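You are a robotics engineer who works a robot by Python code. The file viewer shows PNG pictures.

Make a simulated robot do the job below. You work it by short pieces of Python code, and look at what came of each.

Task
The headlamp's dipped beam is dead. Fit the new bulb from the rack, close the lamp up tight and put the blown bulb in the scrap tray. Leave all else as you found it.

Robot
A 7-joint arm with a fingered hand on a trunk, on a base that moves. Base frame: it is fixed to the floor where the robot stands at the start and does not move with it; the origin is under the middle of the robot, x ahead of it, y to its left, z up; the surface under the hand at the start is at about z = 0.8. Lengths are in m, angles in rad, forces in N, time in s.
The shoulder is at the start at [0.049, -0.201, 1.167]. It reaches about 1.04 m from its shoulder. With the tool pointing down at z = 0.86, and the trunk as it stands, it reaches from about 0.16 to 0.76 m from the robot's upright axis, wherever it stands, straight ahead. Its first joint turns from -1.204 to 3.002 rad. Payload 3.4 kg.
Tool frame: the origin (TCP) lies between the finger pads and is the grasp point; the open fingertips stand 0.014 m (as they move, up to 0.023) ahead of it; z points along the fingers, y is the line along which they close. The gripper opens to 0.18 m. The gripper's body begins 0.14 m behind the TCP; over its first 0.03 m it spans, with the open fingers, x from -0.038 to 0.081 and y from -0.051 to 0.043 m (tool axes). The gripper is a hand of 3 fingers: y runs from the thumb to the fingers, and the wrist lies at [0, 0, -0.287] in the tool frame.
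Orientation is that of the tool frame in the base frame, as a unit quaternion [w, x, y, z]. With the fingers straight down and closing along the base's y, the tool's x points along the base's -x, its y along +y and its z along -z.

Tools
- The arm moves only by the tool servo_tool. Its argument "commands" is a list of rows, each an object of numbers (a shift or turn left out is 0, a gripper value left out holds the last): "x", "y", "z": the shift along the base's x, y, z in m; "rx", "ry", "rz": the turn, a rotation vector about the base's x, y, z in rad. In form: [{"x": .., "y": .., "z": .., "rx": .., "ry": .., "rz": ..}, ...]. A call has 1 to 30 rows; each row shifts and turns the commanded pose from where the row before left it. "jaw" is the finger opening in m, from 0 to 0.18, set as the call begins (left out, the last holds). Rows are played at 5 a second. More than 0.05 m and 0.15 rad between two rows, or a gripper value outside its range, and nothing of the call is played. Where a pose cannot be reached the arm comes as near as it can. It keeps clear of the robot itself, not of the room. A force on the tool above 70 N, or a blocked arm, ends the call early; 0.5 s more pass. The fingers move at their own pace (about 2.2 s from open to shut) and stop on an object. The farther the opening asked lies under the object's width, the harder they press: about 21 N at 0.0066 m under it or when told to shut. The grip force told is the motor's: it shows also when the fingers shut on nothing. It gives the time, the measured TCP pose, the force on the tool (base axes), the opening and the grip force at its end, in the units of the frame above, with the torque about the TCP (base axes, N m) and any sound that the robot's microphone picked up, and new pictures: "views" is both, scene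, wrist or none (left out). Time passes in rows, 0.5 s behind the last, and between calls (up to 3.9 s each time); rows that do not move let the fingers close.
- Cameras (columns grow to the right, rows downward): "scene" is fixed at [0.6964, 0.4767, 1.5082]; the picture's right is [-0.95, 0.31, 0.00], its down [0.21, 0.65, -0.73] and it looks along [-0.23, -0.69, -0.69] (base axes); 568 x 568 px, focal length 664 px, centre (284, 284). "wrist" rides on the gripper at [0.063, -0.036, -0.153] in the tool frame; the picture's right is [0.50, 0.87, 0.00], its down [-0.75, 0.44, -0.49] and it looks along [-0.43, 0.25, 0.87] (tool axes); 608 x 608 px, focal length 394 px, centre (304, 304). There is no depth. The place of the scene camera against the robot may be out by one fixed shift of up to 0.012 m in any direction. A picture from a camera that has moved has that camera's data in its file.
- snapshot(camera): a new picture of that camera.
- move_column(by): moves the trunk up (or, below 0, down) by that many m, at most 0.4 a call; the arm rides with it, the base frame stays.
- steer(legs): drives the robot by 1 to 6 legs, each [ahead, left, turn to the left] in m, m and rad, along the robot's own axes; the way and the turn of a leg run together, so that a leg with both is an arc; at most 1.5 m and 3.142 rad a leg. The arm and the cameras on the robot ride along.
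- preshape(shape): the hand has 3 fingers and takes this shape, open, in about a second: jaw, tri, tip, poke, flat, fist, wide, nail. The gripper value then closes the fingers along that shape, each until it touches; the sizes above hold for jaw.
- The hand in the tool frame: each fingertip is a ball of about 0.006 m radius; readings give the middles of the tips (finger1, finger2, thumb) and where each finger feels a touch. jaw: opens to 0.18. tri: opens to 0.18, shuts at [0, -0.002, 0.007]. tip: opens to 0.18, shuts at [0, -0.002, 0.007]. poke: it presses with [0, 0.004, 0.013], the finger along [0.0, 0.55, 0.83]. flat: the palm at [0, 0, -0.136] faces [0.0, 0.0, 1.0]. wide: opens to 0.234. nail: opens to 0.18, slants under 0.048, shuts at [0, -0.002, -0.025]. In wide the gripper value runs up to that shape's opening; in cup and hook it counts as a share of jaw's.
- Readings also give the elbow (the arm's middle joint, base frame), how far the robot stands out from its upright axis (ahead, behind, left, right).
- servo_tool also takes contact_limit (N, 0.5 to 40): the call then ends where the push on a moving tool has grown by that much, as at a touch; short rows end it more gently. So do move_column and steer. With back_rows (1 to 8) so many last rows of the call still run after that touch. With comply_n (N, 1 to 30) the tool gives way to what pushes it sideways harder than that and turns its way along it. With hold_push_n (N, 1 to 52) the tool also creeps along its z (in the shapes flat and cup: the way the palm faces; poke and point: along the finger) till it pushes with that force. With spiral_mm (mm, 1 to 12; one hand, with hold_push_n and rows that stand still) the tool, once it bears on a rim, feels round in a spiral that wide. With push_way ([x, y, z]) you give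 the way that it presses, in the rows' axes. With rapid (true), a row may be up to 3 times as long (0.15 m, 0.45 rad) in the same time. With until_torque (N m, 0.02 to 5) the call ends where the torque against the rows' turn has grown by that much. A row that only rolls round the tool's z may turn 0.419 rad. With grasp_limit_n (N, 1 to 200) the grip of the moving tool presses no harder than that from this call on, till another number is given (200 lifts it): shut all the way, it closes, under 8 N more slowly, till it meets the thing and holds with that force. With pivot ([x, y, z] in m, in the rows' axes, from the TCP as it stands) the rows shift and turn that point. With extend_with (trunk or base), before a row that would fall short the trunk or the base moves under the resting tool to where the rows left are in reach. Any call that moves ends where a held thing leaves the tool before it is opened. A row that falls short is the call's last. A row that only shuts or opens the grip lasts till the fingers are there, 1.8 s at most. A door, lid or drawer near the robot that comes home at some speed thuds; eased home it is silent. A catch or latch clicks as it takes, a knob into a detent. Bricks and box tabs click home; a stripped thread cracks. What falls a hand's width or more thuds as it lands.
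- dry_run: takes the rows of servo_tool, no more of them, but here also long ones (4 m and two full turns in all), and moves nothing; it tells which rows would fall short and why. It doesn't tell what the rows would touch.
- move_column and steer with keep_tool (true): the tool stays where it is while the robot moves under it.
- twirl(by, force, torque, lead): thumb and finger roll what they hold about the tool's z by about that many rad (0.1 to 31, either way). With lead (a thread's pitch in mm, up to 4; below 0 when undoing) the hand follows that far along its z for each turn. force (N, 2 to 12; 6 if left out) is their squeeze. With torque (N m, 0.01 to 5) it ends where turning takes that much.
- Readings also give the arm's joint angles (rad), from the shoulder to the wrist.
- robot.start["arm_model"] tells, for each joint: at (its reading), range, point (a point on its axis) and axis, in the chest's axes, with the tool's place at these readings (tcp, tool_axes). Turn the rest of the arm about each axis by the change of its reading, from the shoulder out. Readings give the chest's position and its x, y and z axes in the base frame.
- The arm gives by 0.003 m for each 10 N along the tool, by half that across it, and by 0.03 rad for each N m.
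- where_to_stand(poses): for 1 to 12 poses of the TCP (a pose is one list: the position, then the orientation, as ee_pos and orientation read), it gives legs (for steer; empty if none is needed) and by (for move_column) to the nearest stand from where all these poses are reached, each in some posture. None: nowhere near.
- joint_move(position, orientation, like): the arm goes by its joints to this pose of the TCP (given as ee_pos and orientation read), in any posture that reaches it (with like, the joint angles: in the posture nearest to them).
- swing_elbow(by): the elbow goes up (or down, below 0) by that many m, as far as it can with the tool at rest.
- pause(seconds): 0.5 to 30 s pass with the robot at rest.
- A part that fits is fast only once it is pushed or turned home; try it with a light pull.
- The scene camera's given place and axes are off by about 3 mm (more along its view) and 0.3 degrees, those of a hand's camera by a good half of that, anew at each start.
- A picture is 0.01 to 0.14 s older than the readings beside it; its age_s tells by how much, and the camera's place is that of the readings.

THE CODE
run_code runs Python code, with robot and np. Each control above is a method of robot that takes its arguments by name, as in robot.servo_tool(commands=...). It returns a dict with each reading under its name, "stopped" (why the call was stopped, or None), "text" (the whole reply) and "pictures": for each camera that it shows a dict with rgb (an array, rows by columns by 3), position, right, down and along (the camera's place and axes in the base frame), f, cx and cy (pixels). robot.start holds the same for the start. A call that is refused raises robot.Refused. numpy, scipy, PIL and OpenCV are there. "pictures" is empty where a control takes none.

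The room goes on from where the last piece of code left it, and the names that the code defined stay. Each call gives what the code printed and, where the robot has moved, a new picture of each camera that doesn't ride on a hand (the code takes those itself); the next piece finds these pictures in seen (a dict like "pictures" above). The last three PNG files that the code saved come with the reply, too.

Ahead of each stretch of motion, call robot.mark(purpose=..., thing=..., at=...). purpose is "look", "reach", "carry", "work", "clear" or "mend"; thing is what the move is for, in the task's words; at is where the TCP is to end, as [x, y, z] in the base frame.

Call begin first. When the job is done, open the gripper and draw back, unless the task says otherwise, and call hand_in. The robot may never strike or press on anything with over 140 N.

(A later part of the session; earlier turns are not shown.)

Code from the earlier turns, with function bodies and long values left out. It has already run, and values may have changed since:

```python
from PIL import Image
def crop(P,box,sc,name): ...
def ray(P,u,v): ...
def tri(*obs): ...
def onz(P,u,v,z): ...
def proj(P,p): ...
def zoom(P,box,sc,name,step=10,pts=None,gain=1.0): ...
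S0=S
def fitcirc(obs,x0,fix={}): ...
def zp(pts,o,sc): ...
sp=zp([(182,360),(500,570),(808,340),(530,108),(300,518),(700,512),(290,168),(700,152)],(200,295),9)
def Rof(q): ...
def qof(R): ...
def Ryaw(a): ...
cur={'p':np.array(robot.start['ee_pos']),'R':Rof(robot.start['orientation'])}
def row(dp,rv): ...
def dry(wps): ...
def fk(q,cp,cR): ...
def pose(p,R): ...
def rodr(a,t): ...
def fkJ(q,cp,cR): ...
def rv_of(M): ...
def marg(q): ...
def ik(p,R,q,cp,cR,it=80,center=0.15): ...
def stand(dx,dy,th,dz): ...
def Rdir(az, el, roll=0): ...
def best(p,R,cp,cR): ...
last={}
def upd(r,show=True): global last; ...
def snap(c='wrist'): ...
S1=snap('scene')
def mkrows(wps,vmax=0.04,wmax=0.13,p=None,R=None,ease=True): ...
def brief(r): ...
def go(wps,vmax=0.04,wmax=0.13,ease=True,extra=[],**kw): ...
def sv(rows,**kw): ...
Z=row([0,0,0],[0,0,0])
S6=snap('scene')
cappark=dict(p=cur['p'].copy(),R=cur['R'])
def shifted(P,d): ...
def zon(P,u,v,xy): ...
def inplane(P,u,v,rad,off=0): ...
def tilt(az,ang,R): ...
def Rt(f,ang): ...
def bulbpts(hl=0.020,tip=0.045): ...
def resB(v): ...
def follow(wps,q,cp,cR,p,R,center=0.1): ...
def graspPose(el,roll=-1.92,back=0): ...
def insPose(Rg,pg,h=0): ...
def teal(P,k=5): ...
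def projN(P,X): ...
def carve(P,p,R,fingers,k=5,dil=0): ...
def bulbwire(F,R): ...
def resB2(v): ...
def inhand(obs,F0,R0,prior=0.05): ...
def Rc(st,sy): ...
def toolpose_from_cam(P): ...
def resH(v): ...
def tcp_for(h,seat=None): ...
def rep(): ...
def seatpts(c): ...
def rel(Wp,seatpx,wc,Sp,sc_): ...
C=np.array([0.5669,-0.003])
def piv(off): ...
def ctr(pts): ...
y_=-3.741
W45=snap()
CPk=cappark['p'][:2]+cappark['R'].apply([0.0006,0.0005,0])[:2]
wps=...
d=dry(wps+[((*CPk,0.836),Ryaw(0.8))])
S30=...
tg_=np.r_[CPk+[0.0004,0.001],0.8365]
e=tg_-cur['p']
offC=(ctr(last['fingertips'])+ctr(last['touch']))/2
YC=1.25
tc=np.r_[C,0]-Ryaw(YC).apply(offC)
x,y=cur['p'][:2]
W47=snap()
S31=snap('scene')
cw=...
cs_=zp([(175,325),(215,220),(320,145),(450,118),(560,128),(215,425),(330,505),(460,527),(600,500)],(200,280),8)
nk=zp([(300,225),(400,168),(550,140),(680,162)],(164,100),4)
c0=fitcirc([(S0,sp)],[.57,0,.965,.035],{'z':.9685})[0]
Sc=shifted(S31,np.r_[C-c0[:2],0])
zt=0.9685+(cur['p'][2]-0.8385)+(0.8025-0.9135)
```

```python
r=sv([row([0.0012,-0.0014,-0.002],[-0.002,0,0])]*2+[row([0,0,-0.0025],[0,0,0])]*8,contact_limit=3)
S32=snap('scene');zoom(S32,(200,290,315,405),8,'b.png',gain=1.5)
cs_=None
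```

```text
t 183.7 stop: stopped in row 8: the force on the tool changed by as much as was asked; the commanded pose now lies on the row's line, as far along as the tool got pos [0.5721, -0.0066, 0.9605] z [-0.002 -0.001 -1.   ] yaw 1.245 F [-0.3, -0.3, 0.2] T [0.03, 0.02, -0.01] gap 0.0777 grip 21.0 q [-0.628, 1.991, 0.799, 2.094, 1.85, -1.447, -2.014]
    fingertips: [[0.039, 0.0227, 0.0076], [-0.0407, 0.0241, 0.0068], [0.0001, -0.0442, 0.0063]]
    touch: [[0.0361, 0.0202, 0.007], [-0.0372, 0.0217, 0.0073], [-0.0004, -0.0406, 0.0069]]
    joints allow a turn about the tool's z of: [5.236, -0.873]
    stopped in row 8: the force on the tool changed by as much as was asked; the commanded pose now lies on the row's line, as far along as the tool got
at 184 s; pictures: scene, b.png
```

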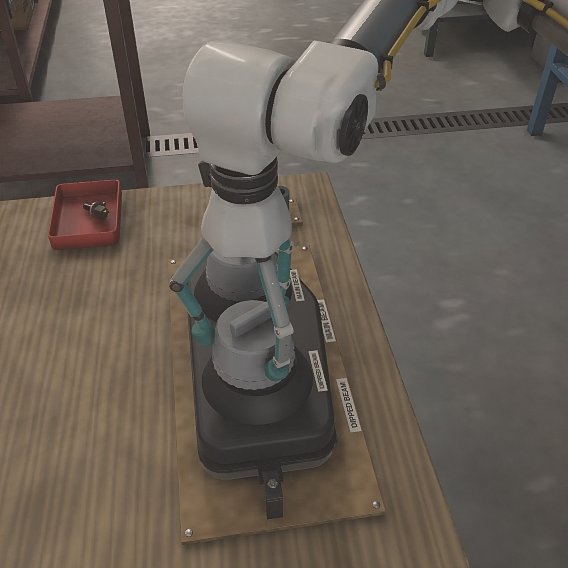

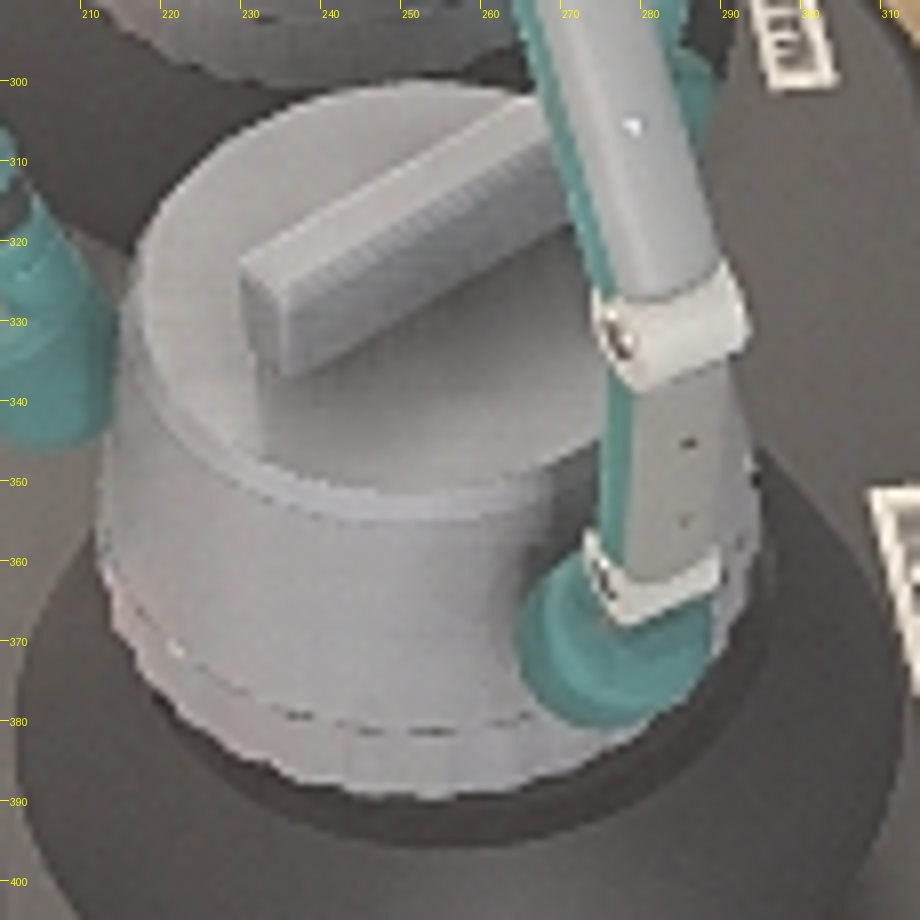

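```python
robot.mark(purpose='mend',thing='dipped beam cap',at=[tc[0],tc[1],0.954])
r=sv([row([-0.001,0.0006,0.0006],[0,0,0]),row([-0.001,0.0005,0],[0,0,0])])
S33=snap('scene');zoom(S33,(200,290,315,405),8,'b.png',gain=1.5,pts=None)
ztop=0.9904+cur['p'][2]-0.9717
Sc=shifted(S33,np.r_[C-c0[:2],0])
zoom(Sc,(200,290,315,405),8,'b.png',gain=1.5,pts=[(C[0]+.0383*np.cos(a),C[1]+.0383*np.sin(a),ztop) for a in np.arange(0,6.28,.3)])
print(cur['p']+cur['R'].apply(offC))
```

```text
t 184.4 stop: None pos [0.5665, -0.0063, 0.9602] z [-0.001 -0.006 -1.   ] yaw 1.243 F [0.6, 0.0, 0.3] T [0.01, 0.01, 0.01] gap 0.0777 grip 21.3 q [-0.621, 1.986, 0.798, 2.108, 1.848, -1.449, -2.005]
    fingertips: [[0.039, 0.0227, 0.0076], [-0.0407, 0.0241, 0.0068], [0.0001, -0.0442, 0.0063]]
    touch: [[0.0356, 0.0214, 0.0069], [-0.037, 0.0219, 0.0071], [0.0, -0.041, 0.0076]]
    joints allow a turn about the tool's z of: [5.236, -0.873]
[ 0.5654 -0.0052  0.9602]
at 184 s; pictures: scene, b.png
```

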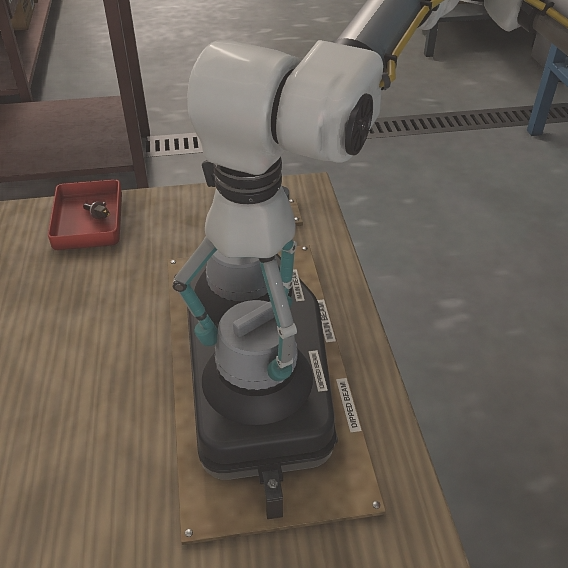

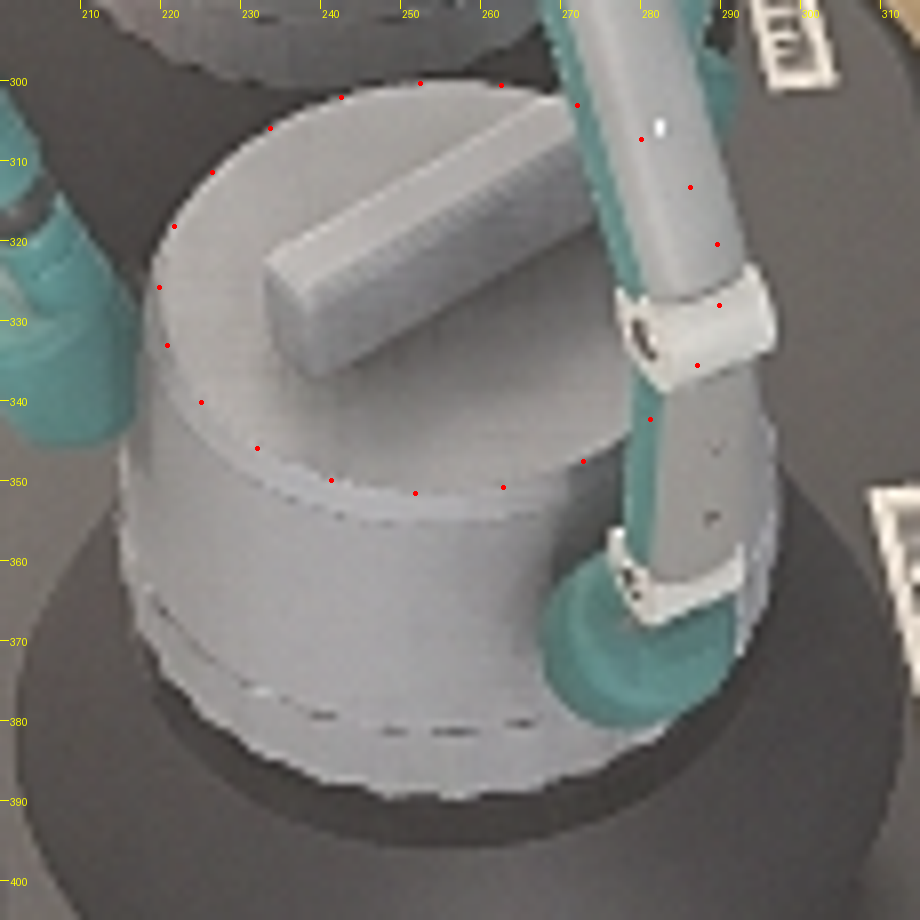

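```python
robot.mark(purpose='carry',thing='dipped beam cap',at=[tc[0],tc[1],0.955])
r=sv([row([0,0.0003,-0.0015],[0,0,0])]+[row([0,0,-0.0015],[0,0,0])]*6,contact_limit=4)
S34=snap('scene');ztop=0.9904+cur['p'][2]-0.9717
Sc=shifted(S34,np.r_[C-c0[:2],0])
zoom(Sc,(200,290,315,405),8,'b.png',gain=1.5,pts=[(C[0]+.0383*np.cos(a),C[1]+.0383*np.sin(a),ztop) for a in np.arange(0,6.28,.3)])
```

```text
t 186.3 stop: stopped in row 7: the force on the tool changed by as much as was asked; the commanded pose now lies on the row's line, as far along as the tool got pos [0.568, -0.0044, 0.9543] z [ 0.     0.003 -1.   ] yaw 1.245 F [-0.5, 2.4, 2.3] T [0.05, 0.0, 0.02] gap 0.0777 grip 20.7 q [-0.63, 1.984, 0.789, 2.108, 1.84, -1.435, -2.009]
    fingertips: [[0.039, 0.0227, 0.0076], [-0.0407, 0.0241, 0.0068], [0.0001, -0.0442, 0.0063]]
    touch: [[0.0365, 0.0222, 0.0069], [-0.0374, 0.0221, 0.0061], [-0.0006, -0.0412, 0.0067]]
    joints allow a turn about the tool's z of: [5.236, -0.873]
    stopped in row 7: the force on the tool changed by as much as was asked; the commanded pose now lies on the row's line, as far along as the tool got
at 186 s; pictures: scene, b.png
```

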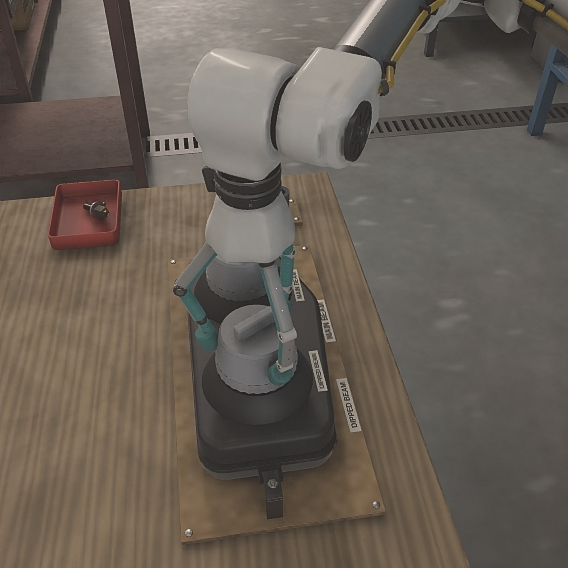

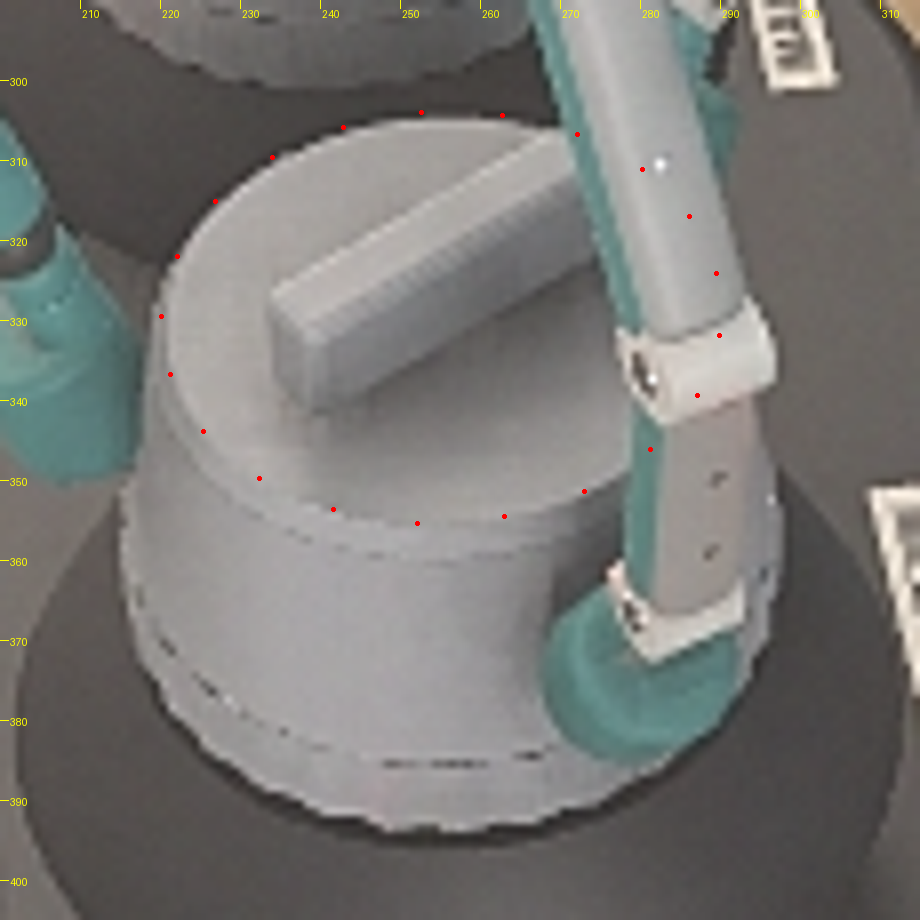

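```python
robot.mark(purpose='work',thing='dipped beam cap',at=[*C,0.95])
cturn=0
for k in range(3):
    y0=cur['R']
    r=sv([row([0,0,0],[0,0,-0.21])]*8,hold_push_n=3,until_torque=0.35,pivot=piv(offC))
    cturn+=-(cur['R']*y0.inv()).as_rotvec()[2];print('screwed',cturn)
    if r['stopped']: break
S35=snap('scene');Sc=shifted(S35,np.r_[C-c0[:2],0])
tight=[(C[0]+.0383*np.cos(a),C[1]+.0383*np.sin(a),.9685) for a in np.arange(0,6.28,.3)]
zoom(Sc,(200,290,315,405),8,'b.png',gain=1.5,pts=tight)
```

```text
t 188.5 stop: None pos [0.5657, -0.0048, 0.9538] z [ 0.002  0.002 -1.   ] yaw -0.431 F [0.5, 3.1, 0.9] T [-0.02, 0.02, 0.07] gap 0.0777 grip 20.9 q [-0.506, 2.042, 0.625, 2.115, 1.881, -1.347, -0.354]
    fingertips: [[0.039, 0.0227, 0.0076], [-0.0385, 0.0249, 0.0067], [0.0001, -0.0442, 0.0063]]
    touch: [[0.0369, 0.0217, 0.008], [-0.0359, 0.0231, 0.0076], [0.0001, -0.0401, 0.007]]
    joints allow a turn about the tool's z of: [3.665, -2.618]
screwed 1.6766442748996155
t 190.8 stop: None pos [0.5669, -0.0029, 0.952] z [ 0.  0. -1.] yaw -2.110 F [1.9, 2.3, 0.1] T [0.01, 0.07, 0.12] gap 0.0777 grip 21.1 q [-0.394, 2.166, 0.442, 2.11, 1.969, -1.215, 1.283]
    fingertips: [[0.039, 0.0227, 0.0076], [-0.0387, 0.0244, 0.0073], [0.0001, -0.0442, 0.0063]]
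    touch: [[0.0369, 0.0211, 0.0071], [-0.0363, 0.0219, 0.0076], [-0.0003, -0.0404, 0.0065]]
    joints allow a turn about the tool's z of: [1.92, -4.363]
screwed 3.355872861184323
t 193.0 stop: None pos [0.5683, -0.0041, 0.9521] z [-0.003  0.003 -1.   ] yaw 2.490 F [0.5, -0.4, 2.9] T [0.04, -0.06, 0.06] gap 0.0777 grip 20.7 q [-0.318, 2.393, 0.237, 2.084, 2.154, -1.002, 2.84]
    fingertips: [[0.0376, 0.0246, 0.0072], [-0.0398, 0.0233, 0.0073], [0.0001, -0.0442, 0.0063]]
    touch: [[0.0362, 0.022, 0.0067], [-0.036, 0.022, 0.0073], [-0.0003, -0.0409, 0.0066]]
    joints allow a turn about the tool's z of: [0.175, -5.934]
screwed 5.038694082241177
at 193 s; pictures: scene, b.png
```

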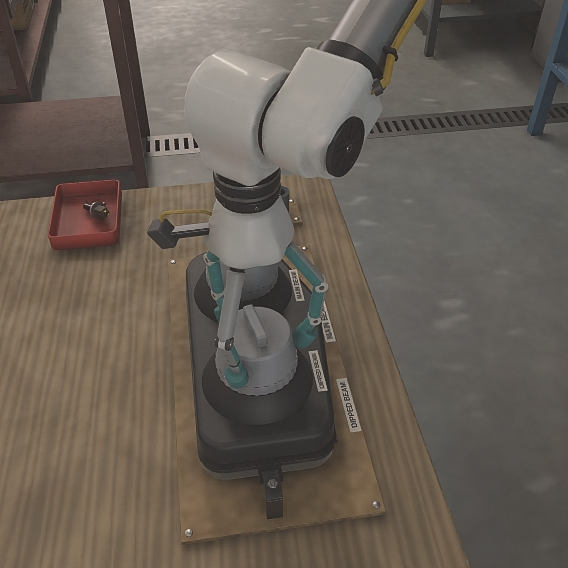

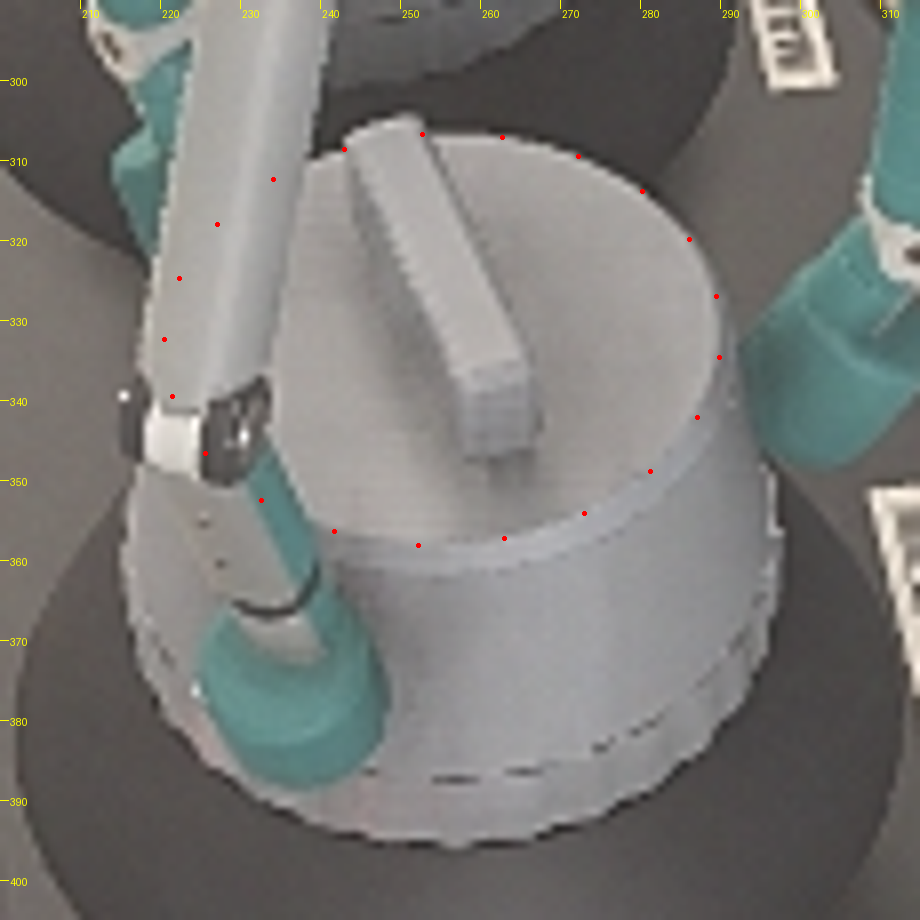

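```python
e=np.r_[C,0.950]-cur['p'];print(e)
r=sv([Z,Z]+[row(e*0.4/12,[0,0,0.4])]*12,jaw=0.102)
e=np.r_[C,0.950]-cur['p'];print(e)
r=sv([row(e*0.4,[0,0,0]),Z,Z],jaw=0.07)
offC=(ctr(last['fingertips'])+ctr(last['touch']))/2;print(offC)
for k in range(3):
    y0=cur['R']
    r=sv([row([0,0,0],[0,0,-0.17 if k==0 else -0.1])]*(14 if k==0 else 11),hold_push_n=2,until_torque=0.3,pivot=piv(offC))
    cturn+=-(cur['R']*y0.inv()).as_rotvec()[2];print('screwed',cturn)
    if r['stopped']: break
S36=snap('scene');Sc=shifted(S36,np.r_[C-c0[:2],0])
zoom(Sc,(200,290,315,405),8,'b.png',gain=1.5,pts=tight)
```

```text
[-0.0014  0.0011 -0.0021]
t 197.6 stop: None pos [0.5675, -0.003, 0.9495] z [ 0.002  0.001 -1.   ] yaw 1.008 F [-0.4, -0.5, 0.4] T [-0.02, -0.01, 0.03] gap 0.1007 grip 0.1 q [-0.571, 2.018, 0.698, 2.115, 1.857, -1.381, -1.777]
    fingertips: [[0.049, 0.0292, 0.0067], [-0.0499, 0.0281, 0.007], [0.0008, -0.0581, 0.0069]]
    joints allow a turn about the tool's z of: [5.061, -1.222]
[-0.0006  0.      0.0005]
t 198.9 stop: None pos [0.5676, -0.0033, 0.9496] z [ 0.004  0.    -1.   ] yaw 1.006 F [1.9, -1.2, 0.5] T [0.01, 0.0, -0.08] gap 0.0796 grip 20.8 q [-0.569, 2.018, 0.698, 2.115, 1.855, -1.381, -1.773]
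    mean force: [0.52, -1.4, 0.48]
    fingertips: [[0.0398, 0.024, 0.0066], [-0.04, 0.0232, 0.0065], [-0.0003, -0.0453, 0.0056]]
    touch: [[0.0384, 0.0215, 0.0074], [-0.037, 0.0221, 0.0067], [-0.0009, -0.0421, 0.0075]]
    joints allow a turn about the tool's z of: [5.061, -1.222]
[0.0003 0.0008 0.    ]
t 201.1 stop: stopped in row 9: the torque grew by the amount asked; the commanded pose is now the measured one pos [0.5642, -0.0036, 0.9491] z [ 0.     0.002 -1.   ] yaw -0.096 F [-2.9, -0.5, -0.3] T [0.01, -0.09, -0.31] gap 0.0791 grip 20.7 q [-0.489, 2.066, 0.583, 2.115, 1.895, -1.316, -0.693]
    fingertips: [[0.0374, 0.0255, 0.0072], [-0.0437, 0.0208, 0.007], [-0.0003, -0.0453, 0.0056]]
    touch: [[0.0348, 0.0238, 0.0074], [-0.0401, 0.0201, 0.0066], [-0.0014, -0.0419, 0.0076]]
    joints allow a turn about the tool's z of: [4.014, -2.269]
    stopped in row 9: the torque grew by the amount asked; the commanded pose is now the measured one
screwed 6.140747178812645
at 201 s; pictures: scene, b.png
```

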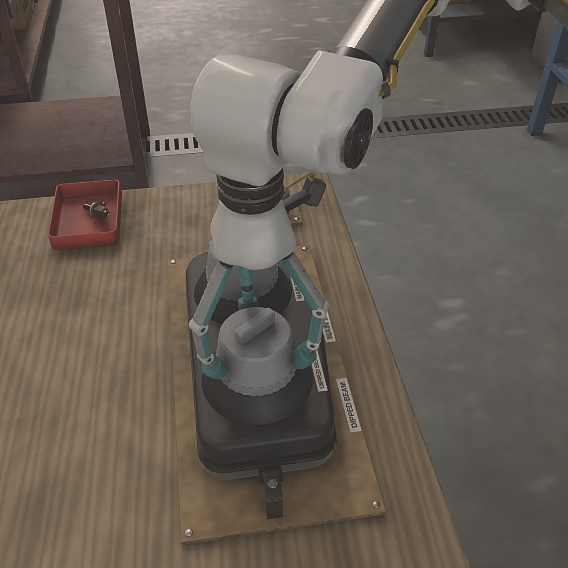

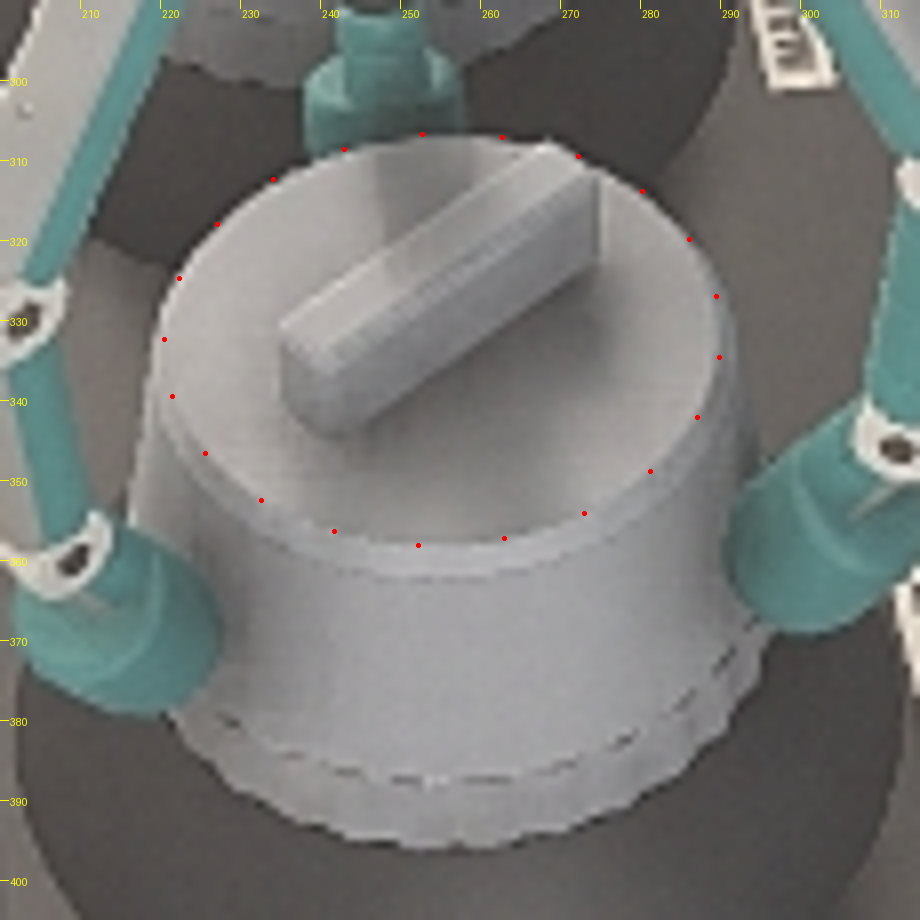

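```python
W48=snap()
y0=cur['R']
offC=(ctr(last['fingertips'])+ctr(last['touch']))/2
r=sv([row([0.0001,0,0],[0,0,-0.03])]*16,until_torque=0.8,pivot=piv(offC))
print(-(cur['R']*y0.inv()).as_rotvec()[2])
S37=snap('scene');Sc=shifted(S37,np.r_[C-c0[:2],0])
zoom(Sc,(200,290,315,405),8,'b.png',gain=1.5,pts=tight)
```

```text
t 204.5 stop: stopped in row 10: the torque grew by the amount asked; the commanded pose is now the measured one pos [0.5684, -0.0044, 0.9476] z [ 0.     0.002 -1.   ] yaw -0.317 F [-3.8, -1.5, 1.4] T [-0.03, 0.03, 0.65] gap 0.079 grip 21.2 q [-0.478, 2.087, 0.564, 2.105, 1.908, -1.297, -0.483]
    fingertips: [[0.0418, 0.0221, 0.006], [-0.0375, 0.0232, 0.0076], [-0.0003, -0.0453, 0.0056]]
    touch: [[0.0386, 0.0214, 0.0066], [-0.0351, 0.0221, 0.0072], [-0.0002, -0.0423, 0.0071]]
    joints allow a turn about the tool's z of: [3.665, -2.443]
    stopped in row 10: the torque grew by the amount asked; the commanded pose is now the measured one
0.22113015116738302
at 204 s; pictures: scene, b.png
```

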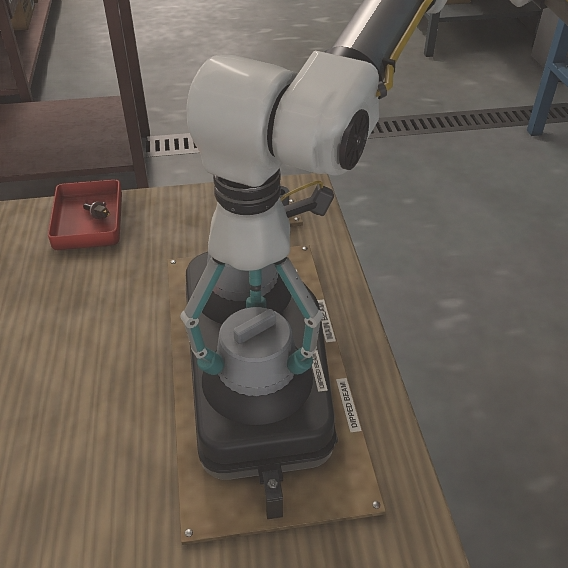

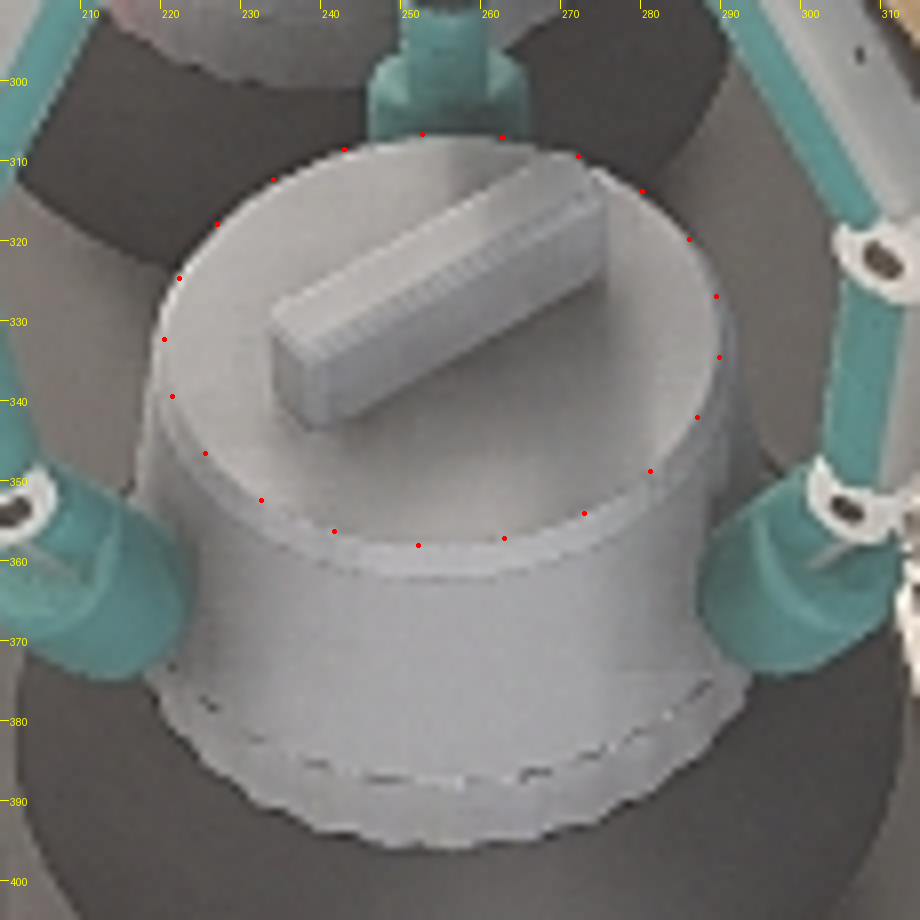

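```python
from scipy.ndimage import map_coordinates
def edge_r(P,angs,z,r0=0.0395,span=0.004,ch=1):
    Pc=shifted(P,np.r_[C-c0[:2],0]);g_=P['rgb'].astype(float).mean(2);g_=(g_/255)**2.2;out=[]
    for a in angs:
        p=np.array([C[0]+r0*np.cos(a),C[1]+r0*np.sin(a),z]);u,v=proj(Pc,p)
        vs=v+np.arange(-3.5,3.51,0.1);pr=map_coordinates(g_,[vs-0.5,np.full_like(vs,u-0.5)],order=1)
        lo,hi=pr[:8].mean(),pr[-8:].mean();fr=((pr-lo)/(hi-lo)).mean()
        out.append(3.5-7*fr)
    return np.array(out)
angs=np.radians(np.r_[np.arange(-70,-42,1.5),np.arange(-150,-138,1.5)])
angs2=np.radians(np.arange(48,102,1.0))
for nm,P in (('start',S0),('start b',S1),('5.0 rad',S35),('6.14',S36),('now',S37),('now b',snap('scene'))):
    e1=edge_r(P,angs[:19],.9685,.0385);e2=edge_r(P,angs2,.9135,.0465)
    print(nm,'top rim %.3f +- %.3f'%(e1.mean(),e1.std()),'bottom %.3f +- %.3f'%(e2.mean(),e2.std()))
```

```text
start top rim 0.668 +- 0.140 bottom -0.459 +- 0.318
start b top rim 0.635 +- 0.130 bottom -0.468 +- 0.337
5.0 rad top rim -0.191 +- 0.769 bottom -0.883 +- 0.332
6.14 top rim 0.565 +- 0.172 bottom -0.469 +- 0.346
now top rim 0.687 +- 0.163 bottom -0.403 +- 0.347
now b top rim 0.679 +- 0.172 bottom -0.413 +- 0.348
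at 204 s; pictures: none, as the robot has not moved
```

```python
robot.mark(purpose='clear',thing='dipped beam cap',at=[0.46,0.0,1.1])
x,y=cur['p'][:2];Rn=cur['R']
r=sv([Z,Z]+mkrows([((x,y,1.02),Rn),((0.54,0.0,1.07),Rn),((0.47,-0.01,1.10),Rn)],vmax=0.035),jaw=0.115)
SF=snap('scene');WF=snap()
zoom(SF,(30,160,410,560),3,'a.png',step=50,gain=1.3);zoom(WF,(0,0,608,608),2,'b.png',step=50,gain=1.3)
e1=edge_r(SF,angs[:19],.9685,.0385);e2=edge_r(SF,angs2,.9135,.0465);print(e1.mean(),e2.mean())
ar=np.radians(np.arange(-140,-70,3.0))
for nm,P in (('ring before',S6),('ring after',S30)): print(nm,edge_r(P,np.radians(np.arange(50,100,2.0)),.9245,.0243).mean())
d=np.abs(SF['rgb'].astype(float)-S0['rgb']).mean(2);Image.fromarray(np.clip(d*4,0,255).astype(np.uint8)).save('c.png')
```

```text
t 207.8 stop: None pos [0.472, -0.0108, 1.0996] z [ 0.003  0.004 -1.   ] yaw -0.338 F [-0.4, -0.1, 0.3] T [0.0, -0.01, -0.01] gap 0.1157 grip 0.0 q [-0.021, 1.944, 0.618, 2.204, 2.159, -1.712, -0.415]
    fingertips: [[0.055, 0.032, 0.0068], [-0.0554, 0.0323, 0.0083], [0.0003, -0.0644, 0.0073]]
    joints allow a turn about the tool's z of: [3.84, -2.618]
0.65658931147129 -0.40031560826300433
ring before -0.17051511772317568
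ring after -0.11777954802998383
at 208 s; pictures: scene, a.png, b.png, c.png
```

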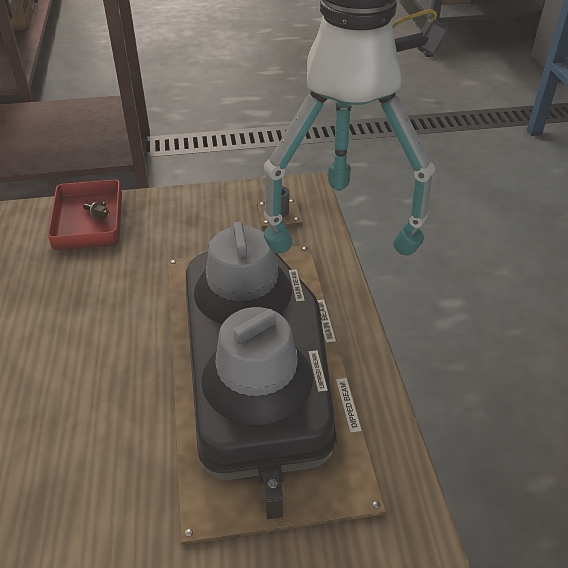

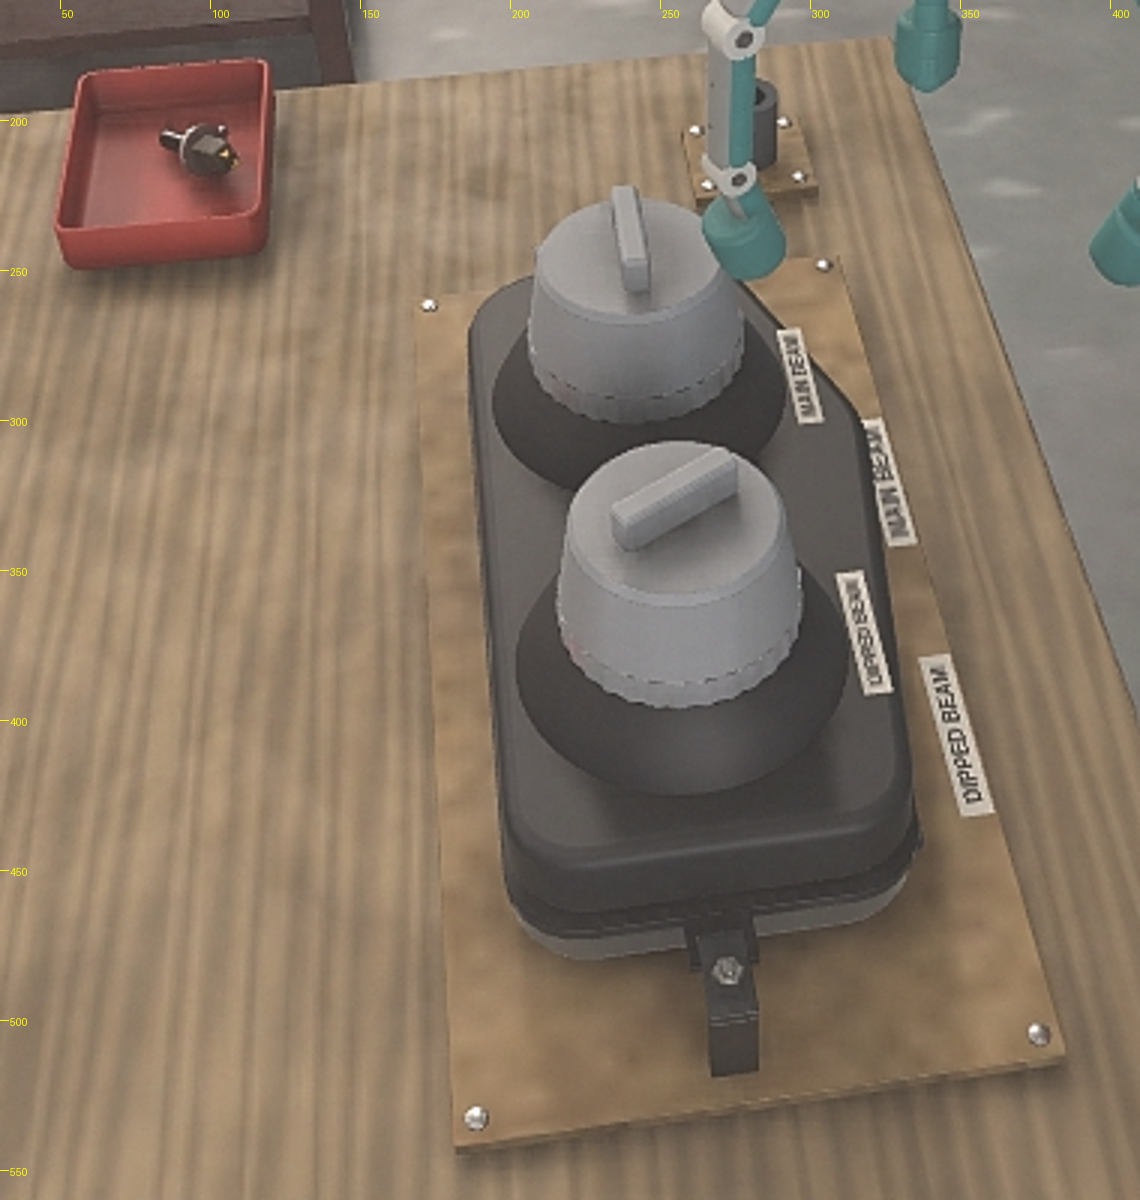

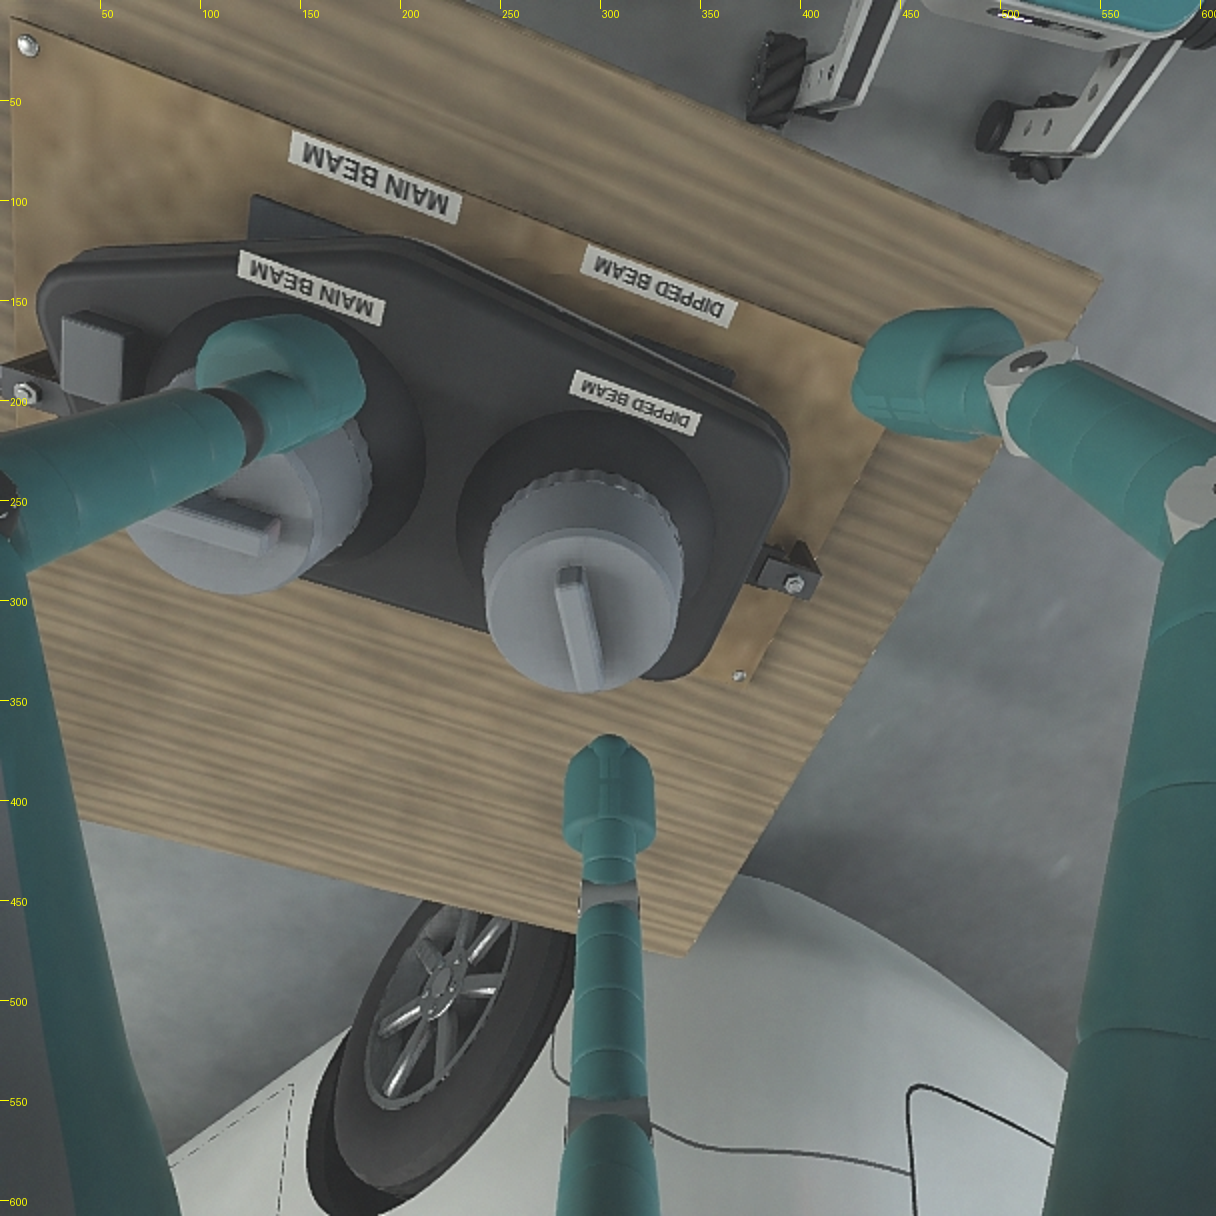

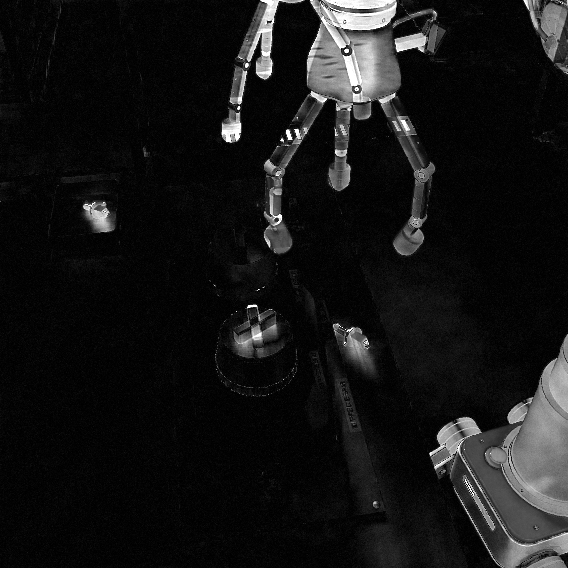

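Request:
hand_in()

```text
Handed in.
```

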